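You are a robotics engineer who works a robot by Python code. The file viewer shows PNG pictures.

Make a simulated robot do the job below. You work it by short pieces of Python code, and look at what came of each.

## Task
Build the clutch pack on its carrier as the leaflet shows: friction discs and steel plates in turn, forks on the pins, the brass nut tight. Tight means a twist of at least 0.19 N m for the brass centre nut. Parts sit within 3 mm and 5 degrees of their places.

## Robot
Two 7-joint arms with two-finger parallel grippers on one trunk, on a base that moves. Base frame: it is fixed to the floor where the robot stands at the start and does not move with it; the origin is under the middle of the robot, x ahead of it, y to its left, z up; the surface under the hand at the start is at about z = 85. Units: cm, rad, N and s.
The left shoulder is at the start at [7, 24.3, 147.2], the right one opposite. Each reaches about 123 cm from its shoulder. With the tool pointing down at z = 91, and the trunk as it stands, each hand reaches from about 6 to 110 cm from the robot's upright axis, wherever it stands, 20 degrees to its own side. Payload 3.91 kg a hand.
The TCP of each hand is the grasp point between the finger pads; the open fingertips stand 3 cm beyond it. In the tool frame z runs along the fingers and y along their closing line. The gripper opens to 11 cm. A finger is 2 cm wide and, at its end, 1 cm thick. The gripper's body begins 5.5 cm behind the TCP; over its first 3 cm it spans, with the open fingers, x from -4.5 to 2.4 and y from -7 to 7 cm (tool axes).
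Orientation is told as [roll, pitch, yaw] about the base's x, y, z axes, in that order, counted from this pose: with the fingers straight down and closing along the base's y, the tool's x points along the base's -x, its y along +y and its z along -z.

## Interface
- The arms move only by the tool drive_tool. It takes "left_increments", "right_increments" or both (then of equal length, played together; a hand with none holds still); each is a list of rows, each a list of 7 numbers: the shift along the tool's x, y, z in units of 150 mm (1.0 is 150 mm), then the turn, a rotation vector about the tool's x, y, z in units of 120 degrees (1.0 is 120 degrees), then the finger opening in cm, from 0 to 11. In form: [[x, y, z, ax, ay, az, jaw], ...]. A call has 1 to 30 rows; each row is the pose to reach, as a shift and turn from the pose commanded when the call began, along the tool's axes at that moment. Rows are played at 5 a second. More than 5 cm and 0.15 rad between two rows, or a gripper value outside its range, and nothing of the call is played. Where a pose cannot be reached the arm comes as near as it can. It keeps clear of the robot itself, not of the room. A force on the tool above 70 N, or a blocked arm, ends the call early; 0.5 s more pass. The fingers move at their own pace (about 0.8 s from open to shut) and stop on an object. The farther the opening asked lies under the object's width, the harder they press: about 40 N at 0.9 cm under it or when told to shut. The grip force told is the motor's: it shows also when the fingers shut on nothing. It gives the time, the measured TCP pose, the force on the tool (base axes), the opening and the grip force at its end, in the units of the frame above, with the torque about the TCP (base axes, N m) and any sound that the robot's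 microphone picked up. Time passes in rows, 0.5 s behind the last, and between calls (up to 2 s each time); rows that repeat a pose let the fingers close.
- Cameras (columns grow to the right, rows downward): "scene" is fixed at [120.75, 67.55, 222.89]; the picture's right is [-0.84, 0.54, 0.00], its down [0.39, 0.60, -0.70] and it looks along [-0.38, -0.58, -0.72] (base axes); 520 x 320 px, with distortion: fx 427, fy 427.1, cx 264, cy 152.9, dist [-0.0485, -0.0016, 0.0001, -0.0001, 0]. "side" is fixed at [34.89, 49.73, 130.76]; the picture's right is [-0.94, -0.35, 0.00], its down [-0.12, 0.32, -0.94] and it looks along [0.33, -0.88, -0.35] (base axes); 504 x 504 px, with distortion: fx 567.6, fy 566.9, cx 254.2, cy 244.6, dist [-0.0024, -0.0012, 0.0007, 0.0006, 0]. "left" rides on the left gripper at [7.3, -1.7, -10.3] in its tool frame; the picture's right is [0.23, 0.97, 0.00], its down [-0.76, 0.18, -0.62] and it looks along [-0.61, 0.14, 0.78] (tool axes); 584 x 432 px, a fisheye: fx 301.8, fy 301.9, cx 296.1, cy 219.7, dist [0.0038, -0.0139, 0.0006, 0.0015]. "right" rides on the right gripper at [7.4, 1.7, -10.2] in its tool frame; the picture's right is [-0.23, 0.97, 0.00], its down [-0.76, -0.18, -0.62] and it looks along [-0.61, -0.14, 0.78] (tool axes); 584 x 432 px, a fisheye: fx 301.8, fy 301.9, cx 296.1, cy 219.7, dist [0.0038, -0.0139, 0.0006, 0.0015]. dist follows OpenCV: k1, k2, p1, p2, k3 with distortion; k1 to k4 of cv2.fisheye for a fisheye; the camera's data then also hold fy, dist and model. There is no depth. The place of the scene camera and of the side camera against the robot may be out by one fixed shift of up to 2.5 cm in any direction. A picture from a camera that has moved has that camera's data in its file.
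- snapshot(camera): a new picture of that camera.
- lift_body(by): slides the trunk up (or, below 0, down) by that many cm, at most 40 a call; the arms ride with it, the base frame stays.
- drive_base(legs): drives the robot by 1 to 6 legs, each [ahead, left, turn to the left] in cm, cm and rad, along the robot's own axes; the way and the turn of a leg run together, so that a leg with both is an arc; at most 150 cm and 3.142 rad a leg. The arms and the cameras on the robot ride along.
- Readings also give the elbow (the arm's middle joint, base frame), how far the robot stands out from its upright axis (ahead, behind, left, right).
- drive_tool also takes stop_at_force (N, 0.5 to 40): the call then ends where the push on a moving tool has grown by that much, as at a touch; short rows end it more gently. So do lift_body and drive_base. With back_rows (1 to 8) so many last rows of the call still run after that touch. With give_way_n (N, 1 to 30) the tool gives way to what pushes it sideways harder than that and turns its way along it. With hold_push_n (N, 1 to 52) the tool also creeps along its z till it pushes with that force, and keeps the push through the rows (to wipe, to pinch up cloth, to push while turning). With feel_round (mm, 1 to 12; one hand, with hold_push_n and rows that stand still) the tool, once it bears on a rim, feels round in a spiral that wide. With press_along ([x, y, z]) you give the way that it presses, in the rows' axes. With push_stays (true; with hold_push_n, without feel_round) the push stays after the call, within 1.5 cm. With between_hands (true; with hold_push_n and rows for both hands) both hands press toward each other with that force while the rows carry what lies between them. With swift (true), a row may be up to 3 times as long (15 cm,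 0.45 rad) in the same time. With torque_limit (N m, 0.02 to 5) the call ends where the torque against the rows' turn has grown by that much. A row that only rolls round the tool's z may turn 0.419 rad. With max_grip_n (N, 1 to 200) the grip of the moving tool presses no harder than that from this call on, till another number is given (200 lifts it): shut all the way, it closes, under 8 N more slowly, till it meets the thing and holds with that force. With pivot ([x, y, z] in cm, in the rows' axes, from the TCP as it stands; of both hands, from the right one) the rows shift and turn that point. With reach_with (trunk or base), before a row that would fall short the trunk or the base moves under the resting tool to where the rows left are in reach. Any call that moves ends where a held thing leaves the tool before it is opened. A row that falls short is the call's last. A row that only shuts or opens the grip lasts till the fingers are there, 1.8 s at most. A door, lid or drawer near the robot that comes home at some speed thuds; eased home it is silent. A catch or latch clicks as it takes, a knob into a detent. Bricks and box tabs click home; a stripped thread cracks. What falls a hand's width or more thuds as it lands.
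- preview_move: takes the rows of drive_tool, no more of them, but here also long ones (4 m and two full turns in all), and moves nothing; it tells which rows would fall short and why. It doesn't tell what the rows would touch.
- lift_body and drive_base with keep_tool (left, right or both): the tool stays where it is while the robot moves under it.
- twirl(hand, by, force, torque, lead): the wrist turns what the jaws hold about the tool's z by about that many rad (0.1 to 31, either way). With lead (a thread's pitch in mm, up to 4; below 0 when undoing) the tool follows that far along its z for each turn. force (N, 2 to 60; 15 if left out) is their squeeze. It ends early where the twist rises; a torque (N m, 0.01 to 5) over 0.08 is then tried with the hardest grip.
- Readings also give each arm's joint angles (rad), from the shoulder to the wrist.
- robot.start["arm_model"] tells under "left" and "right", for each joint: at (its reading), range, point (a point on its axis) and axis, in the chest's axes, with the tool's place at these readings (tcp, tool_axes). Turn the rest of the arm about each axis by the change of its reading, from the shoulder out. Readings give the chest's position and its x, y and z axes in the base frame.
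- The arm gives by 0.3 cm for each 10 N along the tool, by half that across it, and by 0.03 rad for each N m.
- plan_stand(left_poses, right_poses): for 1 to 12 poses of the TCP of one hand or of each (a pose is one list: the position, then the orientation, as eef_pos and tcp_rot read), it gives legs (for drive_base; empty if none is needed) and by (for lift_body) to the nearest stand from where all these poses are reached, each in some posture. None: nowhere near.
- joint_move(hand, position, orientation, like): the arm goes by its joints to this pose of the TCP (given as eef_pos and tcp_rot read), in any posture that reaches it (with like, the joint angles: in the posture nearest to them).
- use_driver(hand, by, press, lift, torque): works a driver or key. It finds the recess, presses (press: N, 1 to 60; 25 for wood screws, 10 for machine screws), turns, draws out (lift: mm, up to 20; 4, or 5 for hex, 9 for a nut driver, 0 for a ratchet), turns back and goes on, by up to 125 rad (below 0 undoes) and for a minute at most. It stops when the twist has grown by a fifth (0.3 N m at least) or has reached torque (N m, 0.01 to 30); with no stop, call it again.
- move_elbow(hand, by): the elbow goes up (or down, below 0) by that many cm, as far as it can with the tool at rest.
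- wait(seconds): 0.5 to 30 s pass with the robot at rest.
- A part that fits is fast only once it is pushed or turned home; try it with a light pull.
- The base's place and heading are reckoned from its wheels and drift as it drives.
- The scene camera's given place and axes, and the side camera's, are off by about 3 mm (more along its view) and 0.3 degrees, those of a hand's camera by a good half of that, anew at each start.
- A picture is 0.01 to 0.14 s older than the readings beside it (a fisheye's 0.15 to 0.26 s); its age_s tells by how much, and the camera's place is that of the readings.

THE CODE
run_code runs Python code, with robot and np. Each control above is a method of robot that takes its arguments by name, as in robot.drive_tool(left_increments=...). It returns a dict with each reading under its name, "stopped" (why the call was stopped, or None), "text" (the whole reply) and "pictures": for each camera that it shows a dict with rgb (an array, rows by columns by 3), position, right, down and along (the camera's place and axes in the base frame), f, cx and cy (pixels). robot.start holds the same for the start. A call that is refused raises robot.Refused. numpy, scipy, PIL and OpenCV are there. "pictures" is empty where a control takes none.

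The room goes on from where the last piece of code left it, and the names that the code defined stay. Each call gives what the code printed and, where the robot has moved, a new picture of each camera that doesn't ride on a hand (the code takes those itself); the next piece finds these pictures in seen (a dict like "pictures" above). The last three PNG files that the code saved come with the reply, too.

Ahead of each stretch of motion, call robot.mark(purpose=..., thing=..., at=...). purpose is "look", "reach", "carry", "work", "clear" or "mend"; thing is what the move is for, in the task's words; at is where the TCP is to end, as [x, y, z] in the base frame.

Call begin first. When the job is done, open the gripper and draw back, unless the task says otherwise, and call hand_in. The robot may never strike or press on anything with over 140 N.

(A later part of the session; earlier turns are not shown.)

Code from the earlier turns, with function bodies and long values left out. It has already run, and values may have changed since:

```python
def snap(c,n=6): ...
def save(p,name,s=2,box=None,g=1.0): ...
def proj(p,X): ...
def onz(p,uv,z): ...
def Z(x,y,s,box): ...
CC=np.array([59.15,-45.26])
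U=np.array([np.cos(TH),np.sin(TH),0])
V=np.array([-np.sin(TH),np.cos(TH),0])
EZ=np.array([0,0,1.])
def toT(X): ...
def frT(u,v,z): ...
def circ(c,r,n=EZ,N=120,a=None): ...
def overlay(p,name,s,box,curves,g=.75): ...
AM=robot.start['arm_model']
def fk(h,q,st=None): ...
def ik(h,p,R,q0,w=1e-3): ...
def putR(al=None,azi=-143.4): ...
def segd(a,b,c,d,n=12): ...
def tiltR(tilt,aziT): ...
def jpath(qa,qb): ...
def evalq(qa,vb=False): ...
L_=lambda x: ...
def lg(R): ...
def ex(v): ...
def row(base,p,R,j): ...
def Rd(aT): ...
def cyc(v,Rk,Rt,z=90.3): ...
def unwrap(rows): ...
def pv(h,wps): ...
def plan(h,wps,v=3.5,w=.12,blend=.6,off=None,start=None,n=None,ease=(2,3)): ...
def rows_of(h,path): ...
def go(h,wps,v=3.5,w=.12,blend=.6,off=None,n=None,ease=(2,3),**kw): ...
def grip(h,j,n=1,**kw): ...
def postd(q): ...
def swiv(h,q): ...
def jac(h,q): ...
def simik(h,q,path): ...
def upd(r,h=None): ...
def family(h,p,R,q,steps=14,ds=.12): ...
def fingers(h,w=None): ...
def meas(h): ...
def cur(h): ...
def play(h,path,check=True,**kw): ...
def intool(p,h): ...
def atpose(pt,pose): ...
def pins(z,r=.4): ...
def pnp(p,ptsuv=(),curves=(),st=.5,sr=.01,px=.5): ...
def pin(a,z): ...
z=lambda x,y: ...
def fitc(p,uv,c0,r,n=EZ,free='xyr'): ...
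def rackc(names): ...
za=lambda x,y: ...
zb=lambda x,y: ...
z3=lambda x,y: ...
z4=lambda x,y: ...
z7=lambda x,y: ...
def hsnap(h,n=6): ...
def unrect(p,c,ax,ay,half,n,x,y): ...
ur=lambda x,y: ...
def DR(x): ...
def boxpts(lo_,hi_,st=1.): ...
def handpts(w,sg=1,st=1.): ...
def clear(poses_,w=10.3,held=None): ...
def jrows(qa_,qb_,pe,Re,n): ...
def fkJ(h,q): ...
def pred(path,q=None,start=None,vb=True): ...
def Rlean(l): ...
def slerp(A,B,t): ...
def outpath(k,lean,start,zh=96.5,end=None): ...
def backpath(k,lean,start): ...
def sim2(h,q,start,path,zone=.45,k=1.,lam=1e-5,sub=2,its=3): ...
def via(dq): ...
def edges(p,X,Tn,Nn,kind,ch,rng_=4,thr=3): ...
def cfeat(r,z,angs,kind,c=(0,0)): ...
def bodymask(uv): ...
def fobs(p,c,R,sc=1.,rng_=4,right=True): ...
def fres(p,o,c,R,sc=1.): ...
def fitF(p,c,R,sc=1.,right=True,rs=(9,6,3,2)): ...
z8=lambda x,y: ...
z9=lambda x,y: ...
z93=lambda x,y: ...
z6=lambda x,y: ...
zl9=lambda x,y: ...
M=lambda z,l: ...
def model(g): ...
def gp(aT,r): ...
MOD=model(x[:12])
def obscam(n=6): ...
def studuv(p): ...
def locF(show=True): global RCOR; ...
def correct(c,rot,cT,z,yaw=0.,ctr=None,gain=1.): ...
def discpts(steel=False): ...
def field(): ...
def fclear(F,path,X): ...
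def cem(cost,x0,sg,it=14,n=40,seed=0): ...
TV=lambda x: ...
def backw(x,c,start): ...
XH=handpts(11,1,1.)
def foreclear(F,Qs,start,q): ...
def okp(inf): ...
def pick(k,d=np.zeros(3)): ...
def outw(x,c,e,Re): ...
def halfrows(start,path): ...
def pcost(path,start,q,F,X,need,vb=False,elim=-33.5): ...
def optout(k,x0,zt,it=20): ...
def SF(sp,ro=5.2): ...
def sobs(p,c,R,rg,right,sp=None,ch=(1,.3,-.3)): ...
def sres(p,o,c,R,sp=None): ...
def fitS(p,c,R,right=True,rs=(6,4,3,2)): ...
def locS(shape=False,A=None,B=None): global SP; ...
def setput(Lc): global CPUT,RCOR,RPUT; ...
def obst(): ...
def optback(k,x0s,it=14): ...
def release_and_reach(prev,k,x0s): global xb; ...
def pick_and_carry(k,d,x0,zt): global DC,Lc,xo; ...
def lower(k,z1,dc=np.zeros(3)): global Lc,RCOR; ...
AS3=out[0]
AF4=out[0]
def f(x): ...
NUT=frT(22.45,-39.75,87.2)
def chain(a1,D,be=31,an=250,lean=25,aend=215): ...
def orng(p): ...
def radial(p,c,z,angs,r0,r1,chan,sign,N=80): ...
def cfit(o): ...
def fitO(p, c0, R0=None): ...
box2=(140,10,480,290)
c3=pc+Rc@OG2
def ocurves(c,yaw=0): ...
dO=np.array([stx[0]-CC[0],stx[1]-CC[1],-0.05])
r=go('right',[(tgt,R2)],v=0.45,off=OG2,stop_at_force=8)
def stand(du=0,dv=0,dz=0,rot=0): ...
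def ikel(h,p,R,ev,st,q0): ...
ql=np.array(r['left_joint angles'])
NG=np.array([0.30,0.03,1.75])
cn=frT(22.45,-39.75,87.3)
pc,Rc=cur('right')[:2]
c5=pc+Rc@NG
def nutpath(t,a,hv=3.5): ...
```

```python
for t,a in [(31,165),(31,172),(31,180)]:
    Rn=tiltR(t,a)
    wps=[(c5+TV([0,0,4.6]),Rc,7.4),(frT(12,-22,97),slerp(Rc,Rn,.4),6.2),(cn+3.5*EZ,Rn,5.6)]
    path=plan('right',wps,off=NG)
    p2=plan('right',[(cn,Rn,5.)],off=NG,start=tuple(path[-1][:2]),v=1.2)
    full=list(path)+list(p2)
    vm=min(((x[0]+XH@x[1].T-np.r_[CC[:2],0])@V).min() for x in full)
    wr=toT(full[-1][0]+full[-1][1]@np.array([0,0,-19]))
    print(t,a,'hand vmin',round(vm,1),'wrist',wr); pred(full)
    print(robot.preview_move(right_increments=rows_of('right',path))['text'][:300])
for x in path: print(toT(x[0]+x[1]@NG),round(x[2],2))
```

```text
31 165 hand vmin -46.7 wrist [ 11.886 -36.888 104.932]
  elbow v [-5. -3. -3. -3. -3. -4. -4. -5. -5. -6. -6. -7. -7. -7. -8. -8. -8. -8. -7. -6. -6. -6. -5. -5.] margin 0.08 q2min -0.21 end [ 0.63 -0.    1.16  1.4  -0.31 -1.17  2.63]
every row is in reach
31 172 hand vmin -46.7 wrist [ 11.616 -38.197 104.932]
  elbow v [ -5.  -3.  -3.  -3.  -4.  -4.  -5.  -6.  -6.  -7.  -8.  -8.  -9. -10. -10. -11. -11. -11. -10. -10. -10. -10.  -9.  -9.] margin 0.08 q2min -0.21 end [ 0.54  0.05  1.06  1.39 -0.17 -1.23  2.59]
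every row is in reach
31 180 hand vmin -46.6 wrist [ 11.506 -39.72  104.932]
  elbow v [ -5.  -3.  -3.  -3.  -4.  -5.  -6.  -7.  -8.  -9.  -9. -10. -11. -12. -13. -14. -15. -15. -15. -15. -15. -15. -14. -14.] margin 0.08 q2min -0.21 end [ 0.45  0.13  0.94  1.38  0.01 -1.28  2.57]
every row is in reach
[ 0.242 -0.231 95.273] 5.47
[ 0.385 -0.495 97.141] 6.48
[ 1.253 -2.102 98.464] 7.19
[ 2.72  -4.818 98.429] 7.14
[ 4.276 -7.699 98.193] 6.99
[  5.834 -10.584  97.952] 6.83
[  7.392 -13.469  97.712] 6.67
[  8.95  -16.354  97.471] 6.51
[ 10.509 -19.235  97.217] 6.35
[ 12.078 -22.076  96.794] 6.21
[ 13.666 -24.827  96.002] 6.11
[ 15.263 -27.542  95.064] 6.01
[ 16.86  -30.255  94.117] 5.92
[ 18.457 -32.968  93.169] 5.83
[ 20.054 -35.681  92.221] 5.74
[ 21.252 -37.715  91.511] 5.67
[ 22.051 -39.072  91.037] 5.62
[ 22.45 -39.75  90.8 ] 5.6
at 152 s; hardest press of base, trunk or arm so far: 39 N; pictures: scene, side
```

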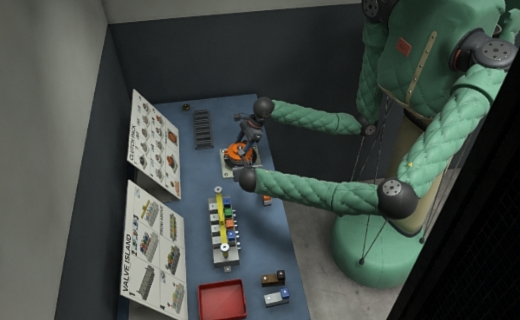

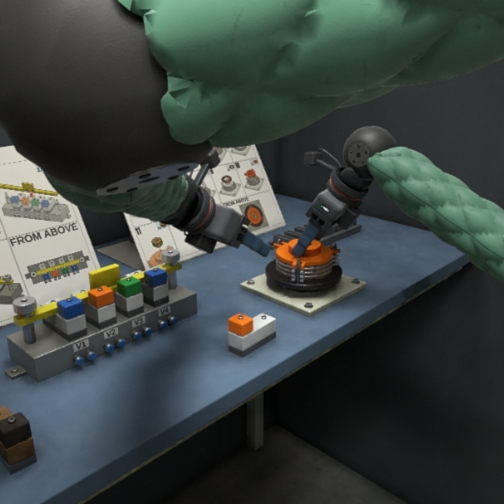

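```python
robot.mark(purpose='clear',thing='orange pressure plate',at=L_(pc+4.6*EZ))
r=grip('right',7.2)
pc,Rc=cur('right')[:2]; c5=pc+Rc@NG
Rn=tiltR(31,178)
wps=[(c5+TV([0,0,4.6]),Rc,7.2),(frT(12,-22,97),slerp(Rc,Rn,.4),6.2),(cn+3.5*EZ,Rn,5.6)]
path=plan('right',wps,off=NG)
robot.mark(purpose='reach',thing='brass nut',at=L_(path[-1][0]-3.5*EZ))
r=play('right',path)
AN=hsnap('right'); BN=obscam()
overlay(AN,'a.png',4,box2,[circ(cn,1.9),circ(cn,.55)])
overlay(BN,'b.png',6,(180,0,410,150),ocurves(frT(0,0,94.03))+[MOD[k] for k in ('p0','p120','p240','st')])
save(AN,'c.png',2,None,.7)
```

```text
t 153.2 right stop: None | pos [58.14, -45.31, 95.56] T [-0.91 -0.45 95.56] rot [0.002, 0.545, 2.999] F [-0.8, -0.3, 0.9] M [0.03, -0.02, 0.02] w 7.18 g 0.0 
   q [0.024, -0.154, 0.271, 2.051, -0.066, -1.484, 2.958] elT [-57.  -7.  94.] swivel 169 
   extra {'left_mean force': [-0.04, 0.05, 0.24], 'right_mean force': [0.42, 0.29, 0.5]}
t 157.8 right stop: None | pos [62.91, -90.07, 92.11] T [ 21.25 -39.63  92.11] rot [-0.002, 0.537, 2.7] F [0.3, 0.1, -0.6] M [-0.01, 0.02, -0.03] w 5.69 g 0.0 
   q [0.422, 0.154, 0.871, 1.449, 0.017, -1.347, 2.665] elT [-33. -16. 100.] swivel 165 
   meas-cmd [-0.05  0.05 -0.04] [0.003 0.003 0.003]
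at 158 s; hardest press of base, trunk or arm so far: 39 N; pictures: scene, side, a.png, b.png, c.png
```

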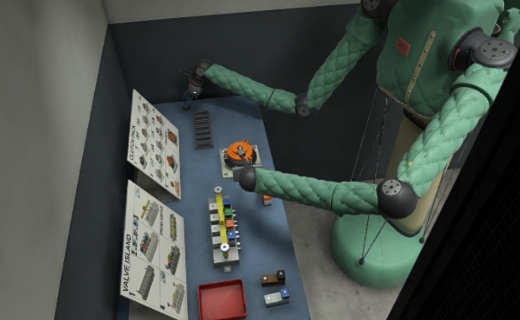

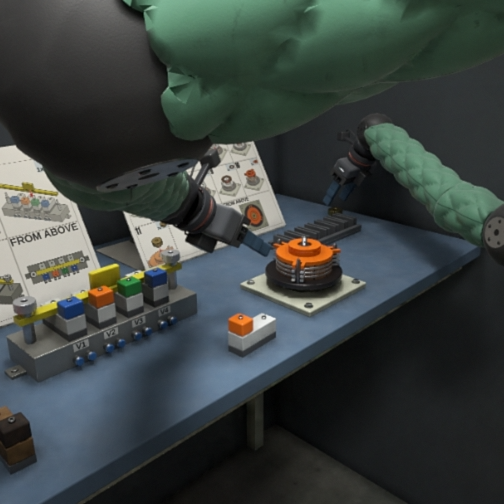

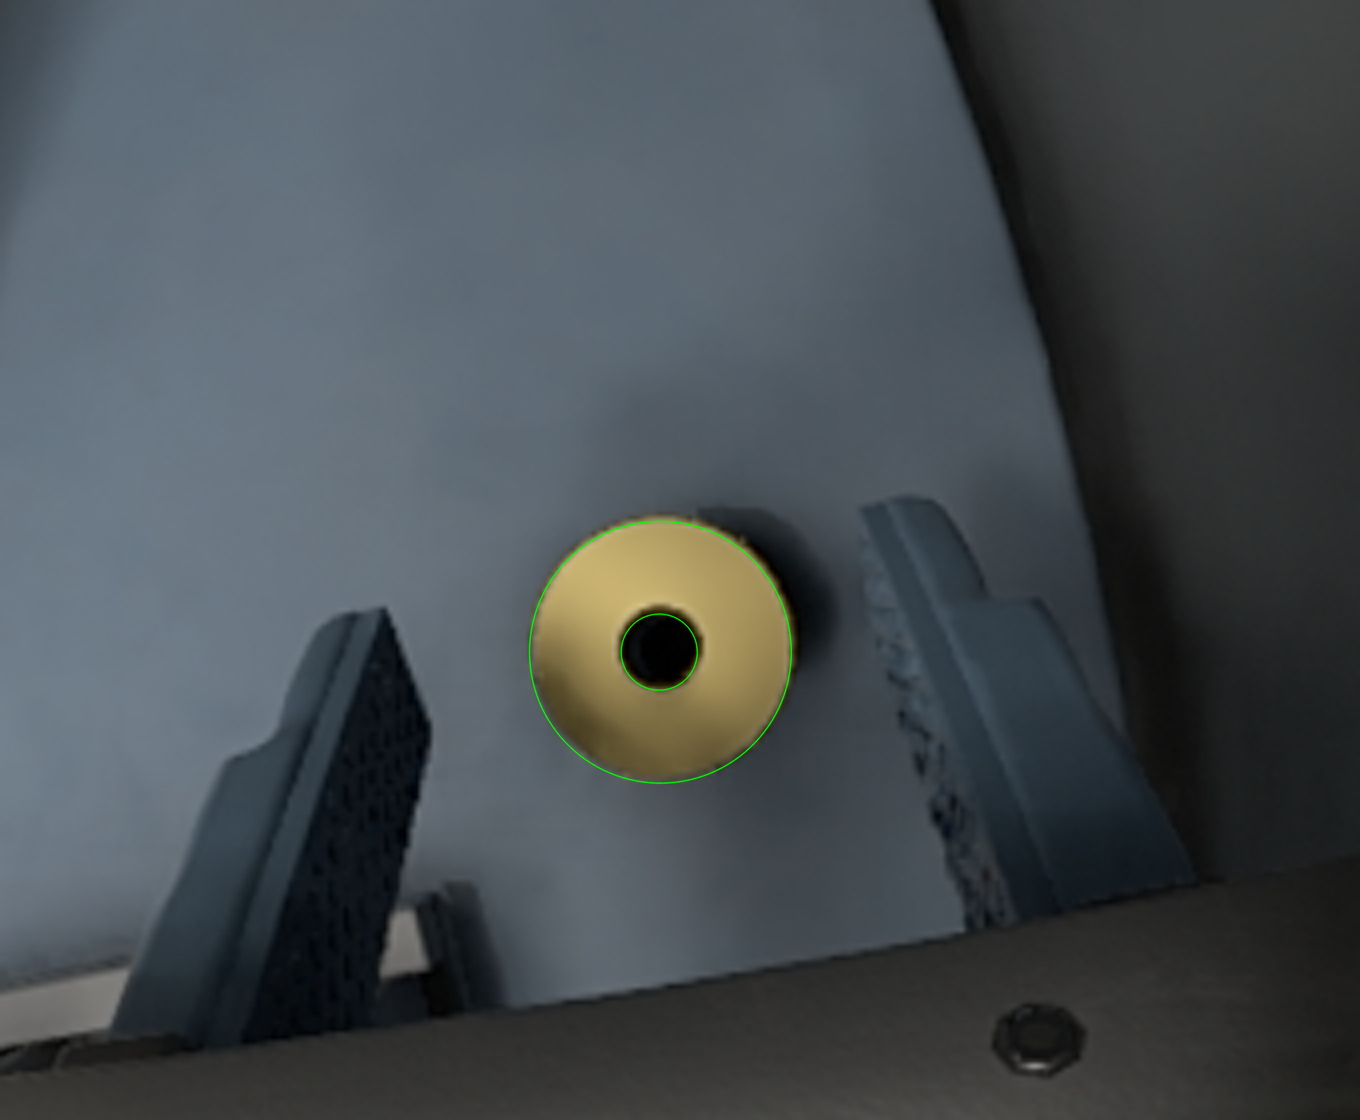

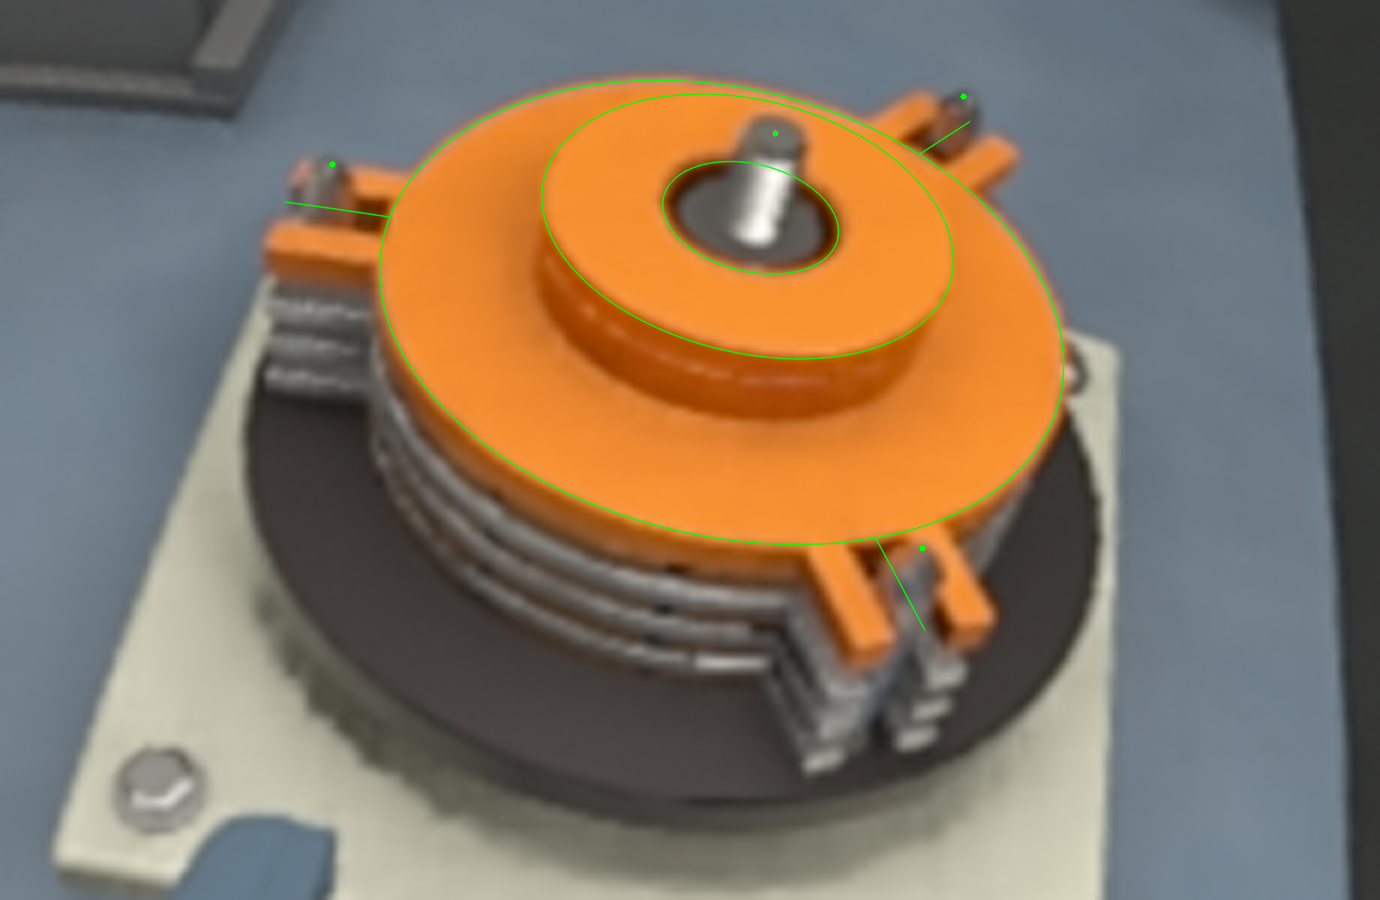

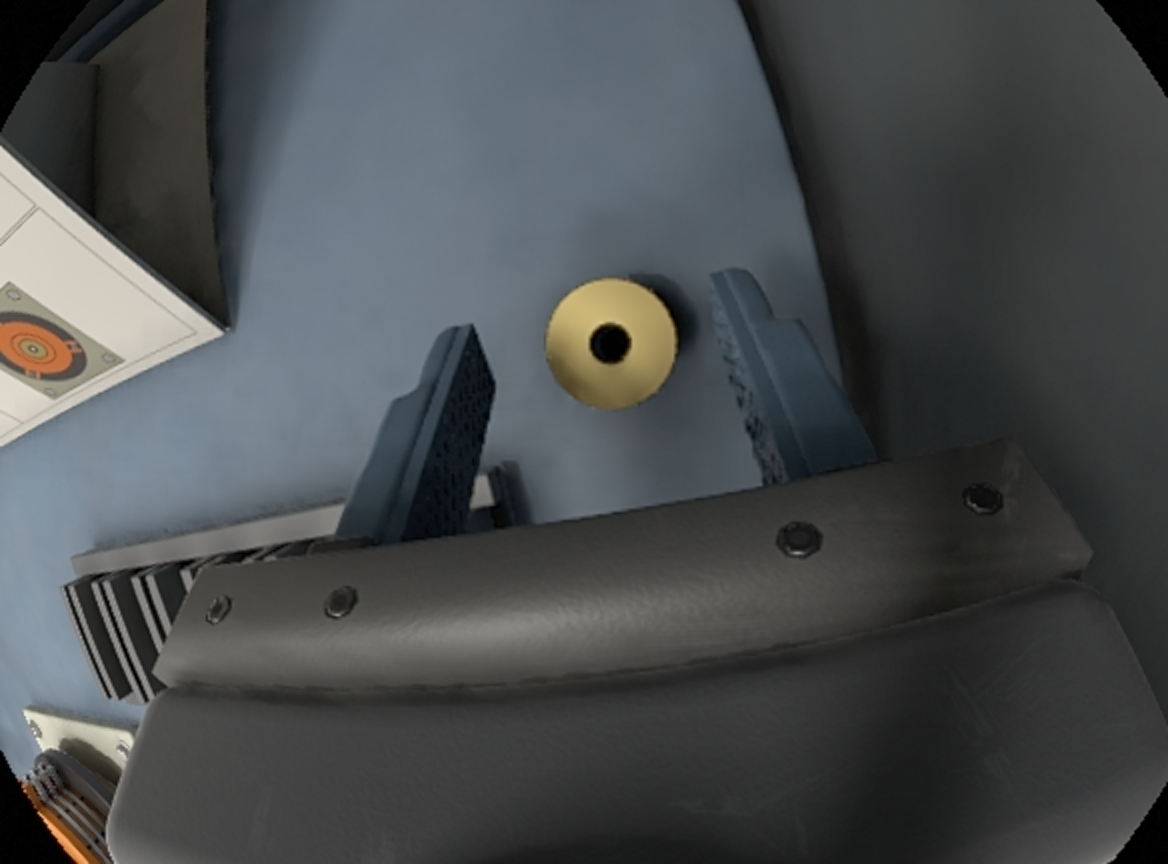

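```python
cn=onz(AN,Z(662,646,4,box2),87.4); print(toT(cn))
r=go('right',[(cn,Rn,5.0)],v=1.2,off=NG,stop_at_force=4)
if r['stopped'] is None:
    r=grip('right',3.0)
AN2=hsnap('right')
overlay(AN2,'a.png',4,box2,[circ(cn,1.9),circ(cn,.55)])
save(snap('side'),'c.png',10,(290,140,400,250),0.6)
```

```text
[ 22.515 -39.824  87.4  ]
t 159.8 right stop: None | pos [63.01, -90.1, 88.74] T [ 21.35 -39.62  88.74] rot [-0.002, 0.542, 2.692] F [-0.4, -1.0, 1.1] M [0.03, -0.02, 0.01] w 4.96 g 0.1 
   q [0.41, 0.152, 0.876, 1.395, 0.026, -1.278, 2.669] elT [-33. -16.  99.] swivel 165 
   meas-cmd [-0.01  0.13 -0.01] [ 0.001 -0.002 -0.005]
t 160.3 right stop: None | pos [63.02, -90.11, 88.81] T [ 21.36 -39.62  88.81] rot [-0.003, 0.539, 2.693] F [-0.5, 0.3, 1.4] M [0.03, 0.0, 0.03] w 3.73 g 30.3 
   q [0.41, 0.152, 0.876, 1.396, 0.026, -1.279, 2.669] elT [-33. -16.  99.] swivel 165 
   extra {'left_mean force': [-0.06, -0.25, -0.29], 'right_mean force': [-0.33, -0.07, 0.59]}
at 160 s; hardest press of base, trunk or arm so far: 39 N; pictures: scene, side, a.png, c.png
```

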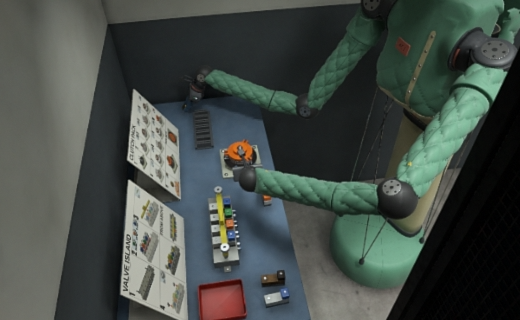

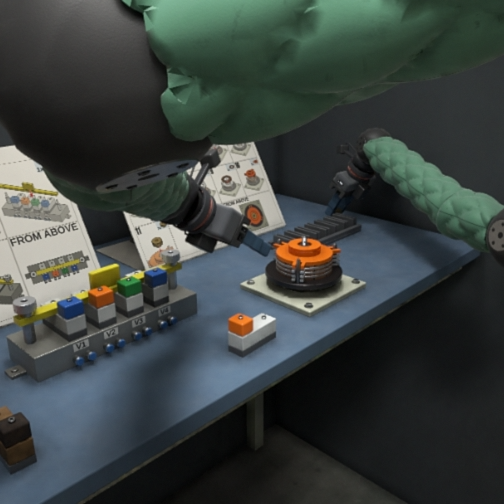

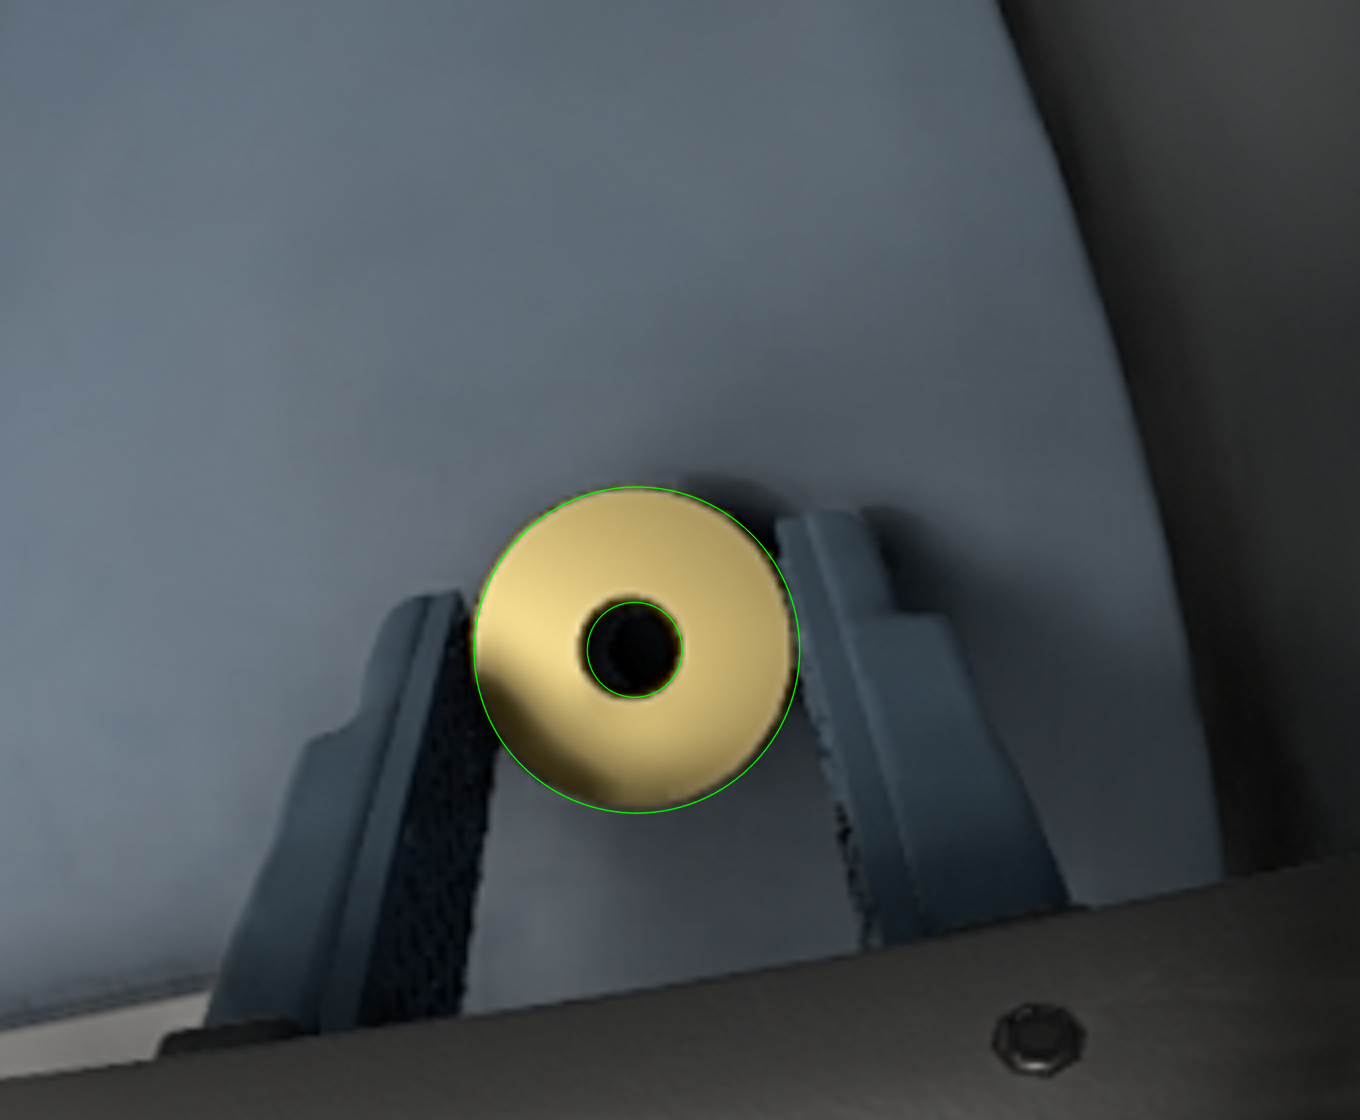

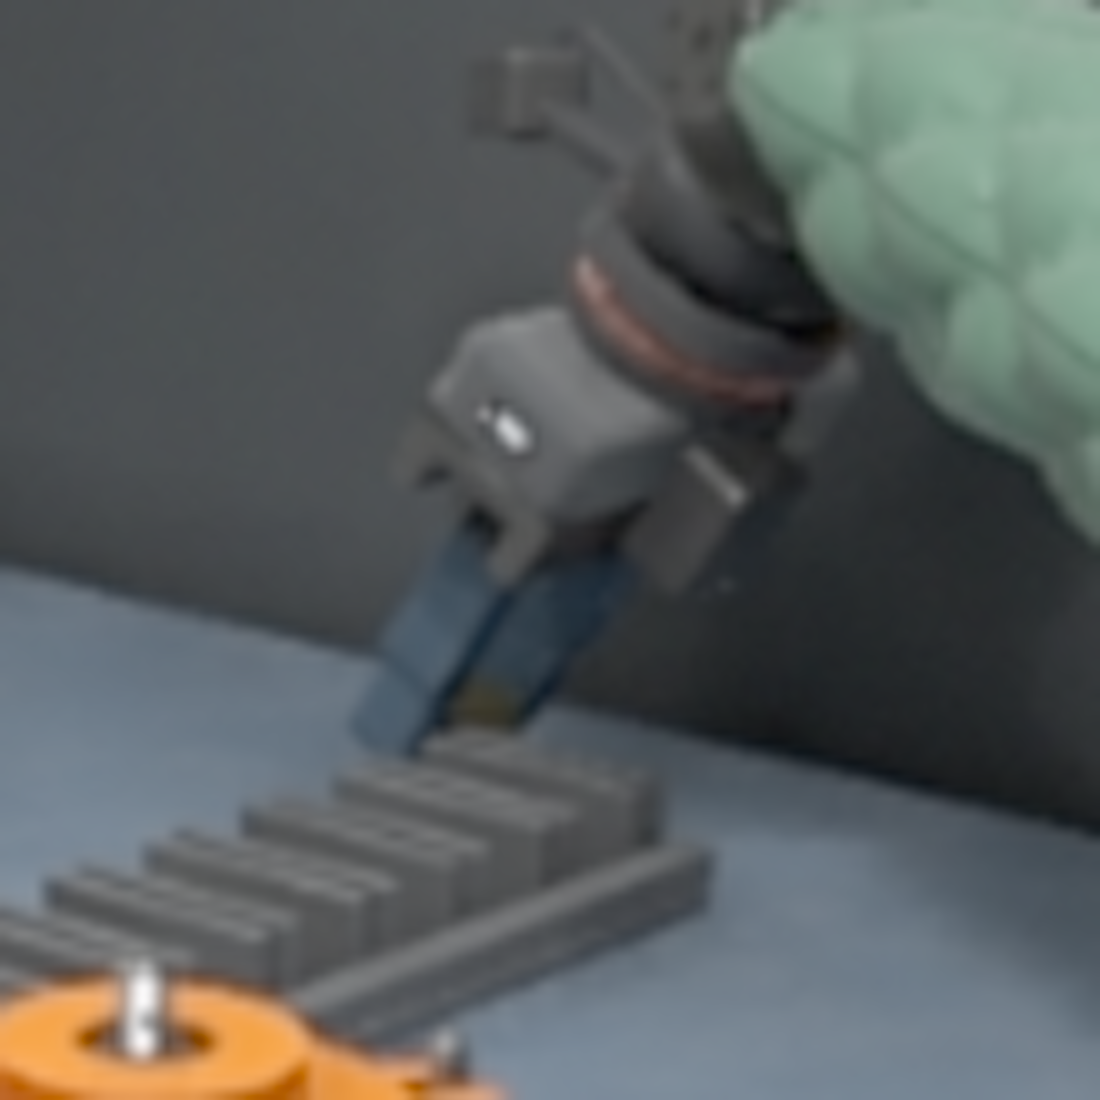

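```python
def fitN(p,c0,r_=1.9):
    a=p['rgb'].astype(float); ch=a[...,0]-a[...,2]; c=c0.copy()
    for it in range(3):
        o=radial(p,c,c[2],range(0,360,5),0.3,0.9,a[...,0],1); xh,sh_=cfit(o)
        o=radial(p,c,c[2],range(0,360,5),1.6,2.2,ch,-1); x,s=cfit(o)
        c=c+xh[0]*U+xh[1]*V
    return c,xh,x
cN,xh,xo=fitN(AN2,cn); print(toT(cN),xh,xo)
pc,Rc=cur('right')[:2]; NG2=Rc.T@(cN-pc); print(NG2)
NAX=Rc.T@EZ
for a in (240,255,270):
    Rp=tiltR(31,a)
    wps=[(cN+TV([0,0.3,6.5]),Rn),(frT(9,-17,99.2),slerp(Rn,Rp,.45)),(frT(.45,-.09,98.9),Rp)]
    path=plan('right',wps,off=NG2)
    p2=plan('right',[(frT(.45,-.09,97),Rp),(frT(.45,-.09,97),tiltR(31,200))],off=NG2,start=tuple(path[-1][:2]),v=.5)
    vm=min(((x[0]+XH@x[1].T-np.r_[CC[:2],0])@V).min() for x in path)
    print(a,len(path),vm); pred(list(path)+list(p2))
for x in path: print(toT(x[0]+x[1]@NG2),round(x[2],2))
```

```text
[ 22.547 -39.774  87.4  ] [0.    0.    0.599] [ 0.001 -0.005  1.864]
[0.33  0.018 1.766]
240 18 -46.64049202838809
  elbow v [-16. -15. -14. -12. -11. -10.  -9.  -8.  -7.  -7.  -7.  -8.  -8.  -9. -10. -12. -13. -14. -15. -15. -16. -17. -17. -17. -16. -14. -12.  -9.  -7.
  -5.  -4.] margin 0.17 q2min -0.19 end [ 0.07 -0.19  0.31  2.09 -0.05 -1.56  2.83]
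255 19 -46.641254467861586
  elbow v [-16. -15. -14. -13. -12. -11. -10.  -9.  -9.  -8.  -9.  -9. -10. -12. -13. -14. -15. -16. -18. -19. -20. -21. -22. -23. -23. -22. -21. -20. -17.
 -14. -11.  -8.  -6.  -5.] margin 0.16 q2min -0.18 end [ 0.06 -0.18  0.31  2.09 -0.04 -1.56  2.84]
270 20 -46.64039768652614
  elbow v [-16. -15. -14. -13. -12. -11. -11. -10. -10. -10. -10. -11. -13. -14. -15. -17. -18. -20. -22. -23. -25. -27. -28. -29. -30. -30. -30. -29. -28.
 -26. -24. -21. -17. -13.  -9.  -7.  -5.] margin 0.12 q2min -0.17 end [ 0.06 -0.17  0.3   2.09 -0.04 -1.56  2.85]
[ 22.545 -39.72   88.521] 3.0
[ 22.515 -39.569  90.719] 3.0
[ 22.059 -38.698  93.367] 3.0
[ 20.7   -36.412  94.586] 3.0
[ 19.011 -33.609  95.283] 3.0
[ 17.304 -30.777  95.951] 3.0
[ 15.597 -27.945  96.619] 3.0
[ 13.89  -25.113  97.287] 3.0
[ 12.183 -22.281  97.955] 3.0
[ 10.49  -19.463  98.606] 3.0
[  8.958 -16.815  99.063] 3.0
[  7.734 -14.491  99.149] 3.0
[  6.609 -12.271  99.116] 3.0
[  5.489 -10.056  99.077] 3.0
[ 4.369 -7.841 99.038] 3.0
[ 3.249 -5.627 98.998] 3.0
[ 2.13  -3.412 98.959] 3.0
[ 1.29  -1.751 98.929] 3.0
[ 0.73  -0.644 98.91 ] 3.0
[ 0.45 -0.09 98.9 ] 3.0
at 160 s; hardest press of base, trunk or arm so far: 39 N; pictures: none, as the robot has not moved
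```

```python
Rp=tiltR(31,255)
wps=[(cN+TV([0,0.3,6.5]),Rn),(frT(9,-17,99.2),slerp(Rn,Rp,.45)),(frT(.45,-.09,98.9),Rp)]
path=plan('right',wps,off=NG2)
robot.mark(purpose='carry',thing='brass nut',at=L_(path[-1][0]-1.5*EZ))
r=play('right',path)
def shown(tag=''):
    global AN3,BN3,c3
    AN3=hsnap('right'); BN3=obscam()
    pc,Rc=cur('right')[:2]; c3=pc+Rc@NG2
    overlay(AN3,'a.png',8,(215,90,385,250),[circ(c3,1.9),circ(c3,.6),circ(c3-2.4*EZ,.6),circ(frT(0,0,94.03)+dO,3.0),MOD['st']+dO,MOD['p0']+dO])
    overlay(BN3,'b.png',10,(240,0,380,100),[circ(c3-dO,1.9),circ(c3-dO-1.6*EZ,1.9),circ(c3-dO-2.4*EZ,1.4),circ(frT(0,0,94.03),3.0),MOD['st']])
    save(snap('side'),'c.png',14,(265,205,345,275),0.8)
shown()
```

```text
t 164.6 right stop: None | pos [58.88, -46.44, 100.32] T [  0.22  -1.19 100.32] rot [-0.002, 0.535, -2.241] F [0.5, 0.1, -1.9] M [-0.01, 0.0, 0.03] w 3.72 g 30.1 
   q [0.173, -0.045, 0.396, 1.977, 0.438, -1.923, 2.04] elT [-48.  -9.  95.] swivel 173 
   meas-cmd [0.1  0.05 0.08] [-0.004  0.005  0.001]
at 165 s; hardest press of base, trunk or arm so far: 39 N; pictures: scene, side, a.png, b.png, c.png
```

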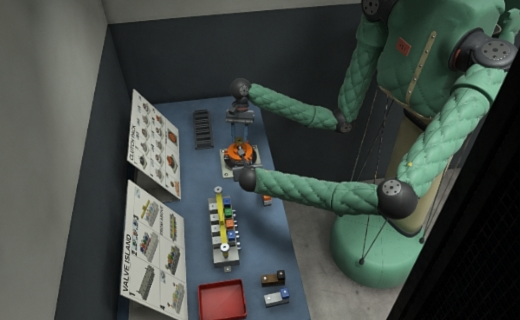

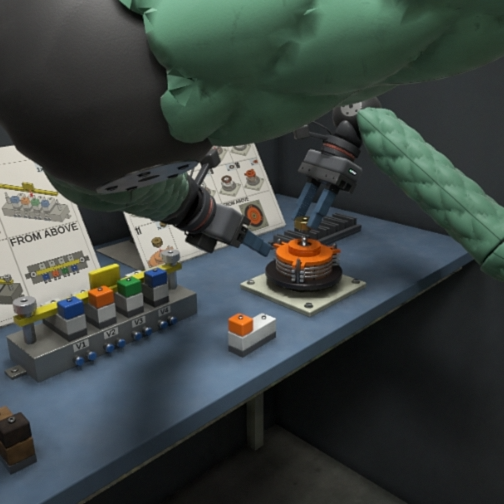

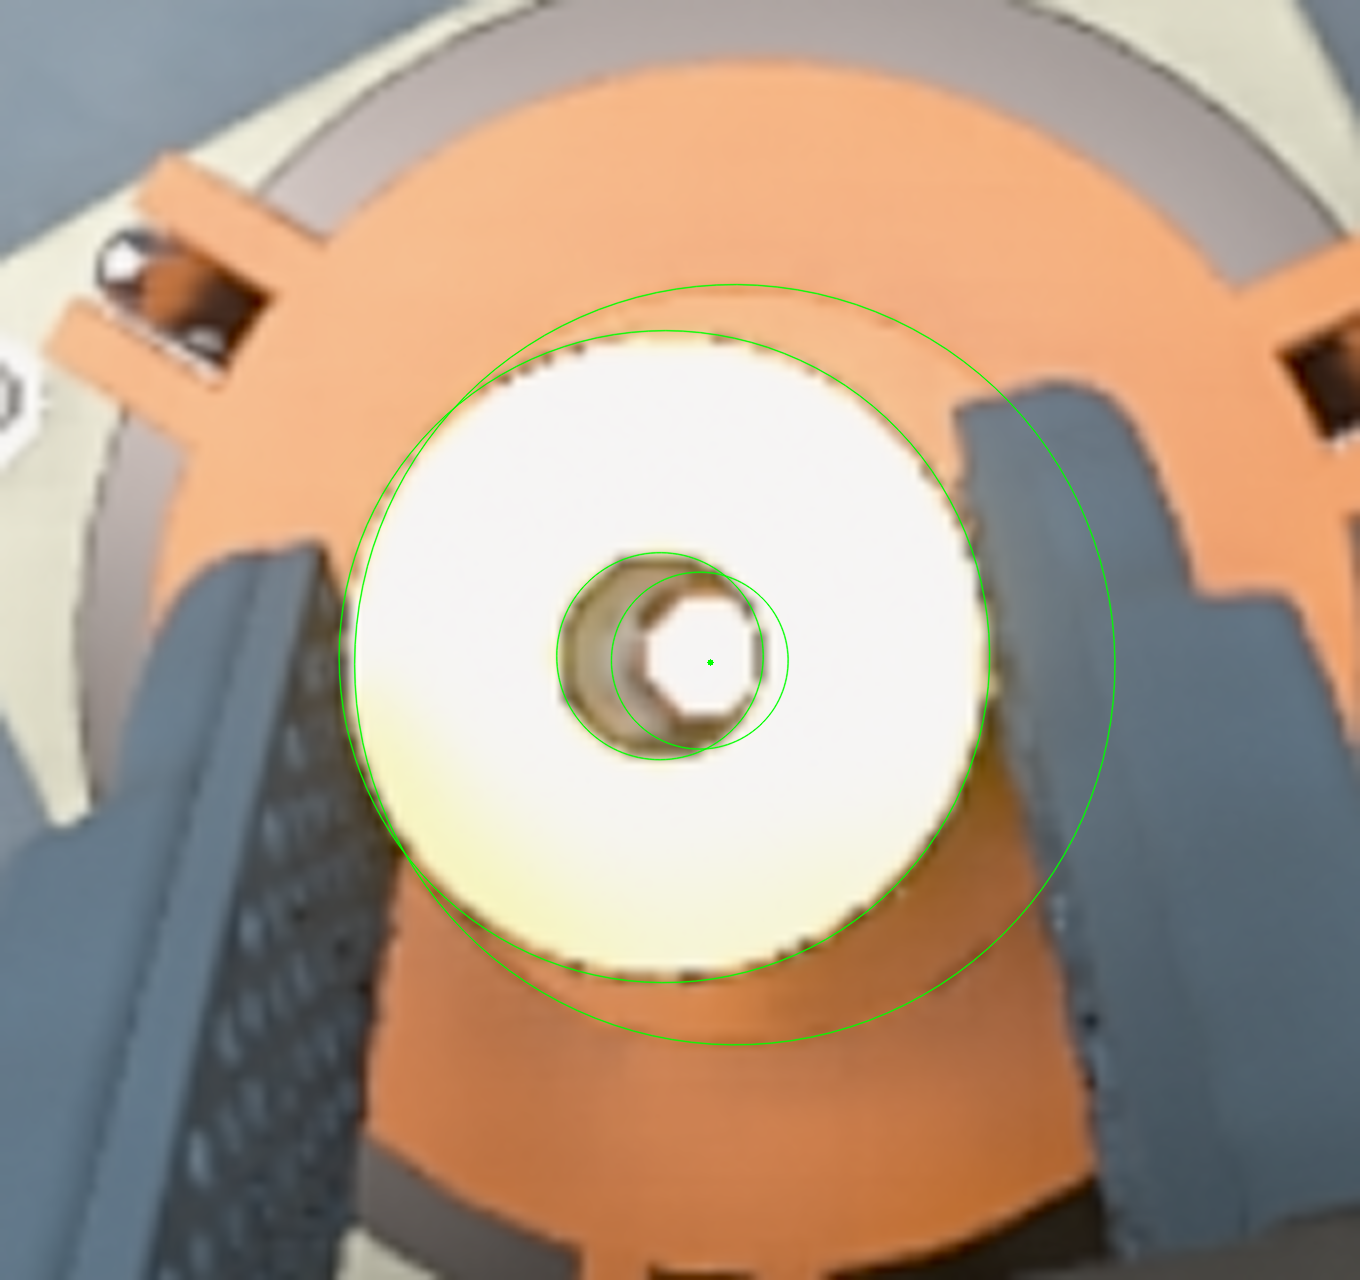

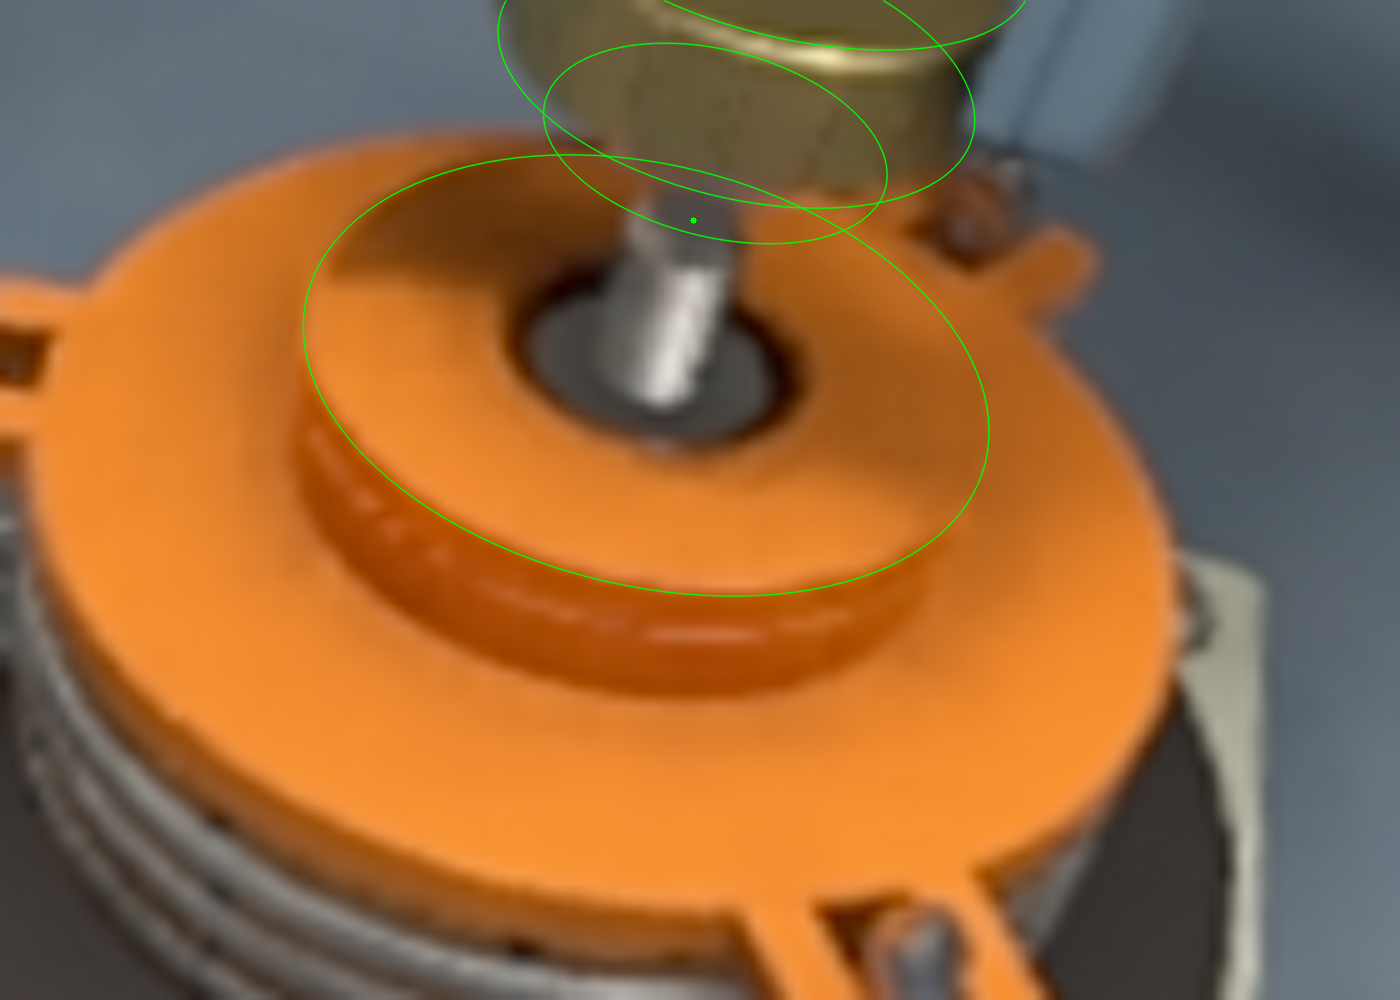

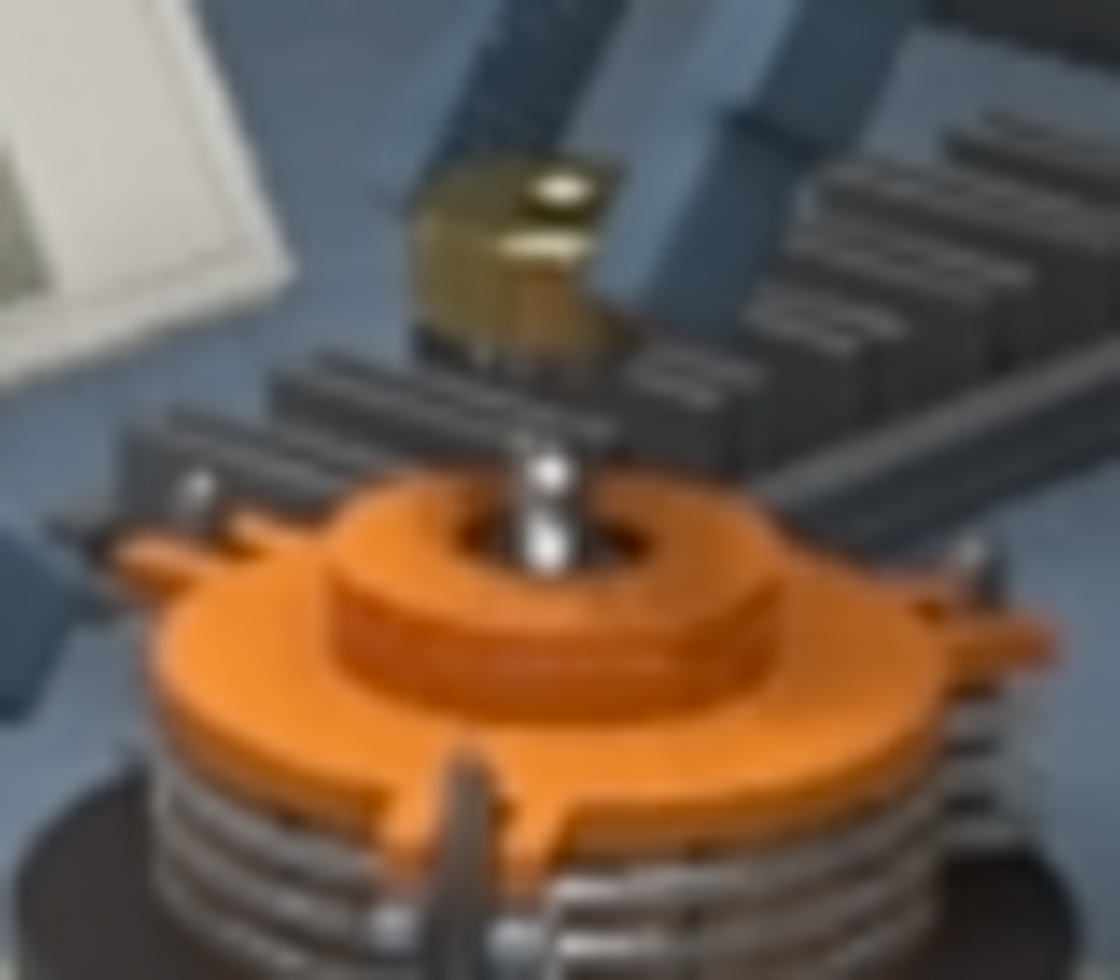

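```python
bx3=(215,90,385,250)
stx=onz(AN3,Z(707,656,8,bx3),95.55); print(toT(stx),toT(c3))
tgt=np.array([stx[0],stx[1],c3[2]-2.6])
r=go('right',[(np.array([stx[0],stx[1],c3[2]-0.6]),Rp),(tgt,Rp)],v=0.25,off=NG2,stop_at_force=3.5,ease=(1,1))
shown(); print(toT(c3))
```

```text
[ 0.463 -0.026 95.55 ] [ 0.477 -0.078 98.921]
t 167.1 right stop: stopped in row 10 (right hand): the force on the tool changed by as much as was asked; the commanded pose now lies on the row's line, as far along as the tool got | pos [58.7, -46.27, 98.47] T [-0.01 -1.11 98.47] rot [-0.003, 0.537, -2.244] F [-1.2, -0.1, -0.5] M [0.03, 0.03, 0.03] w 3.72 g 30.6 
   q [0.159, -0.051, 0.398, 1.957, 0.436, -1.89, 2.025] elT [-49.  -9.  94.] swivel 173 
   extra {'stopped in row 10 (right hand)': "the force on the tool changed by as much as was asked; the commanded pose now lies on the row's line, as far along as the tool got"}
[ 0.311  0.037 97.121]
at 167 s; hardest press of base, trunk or arm so far: 39 N; pictures: scene, side, a.png, b.png, c.png
```

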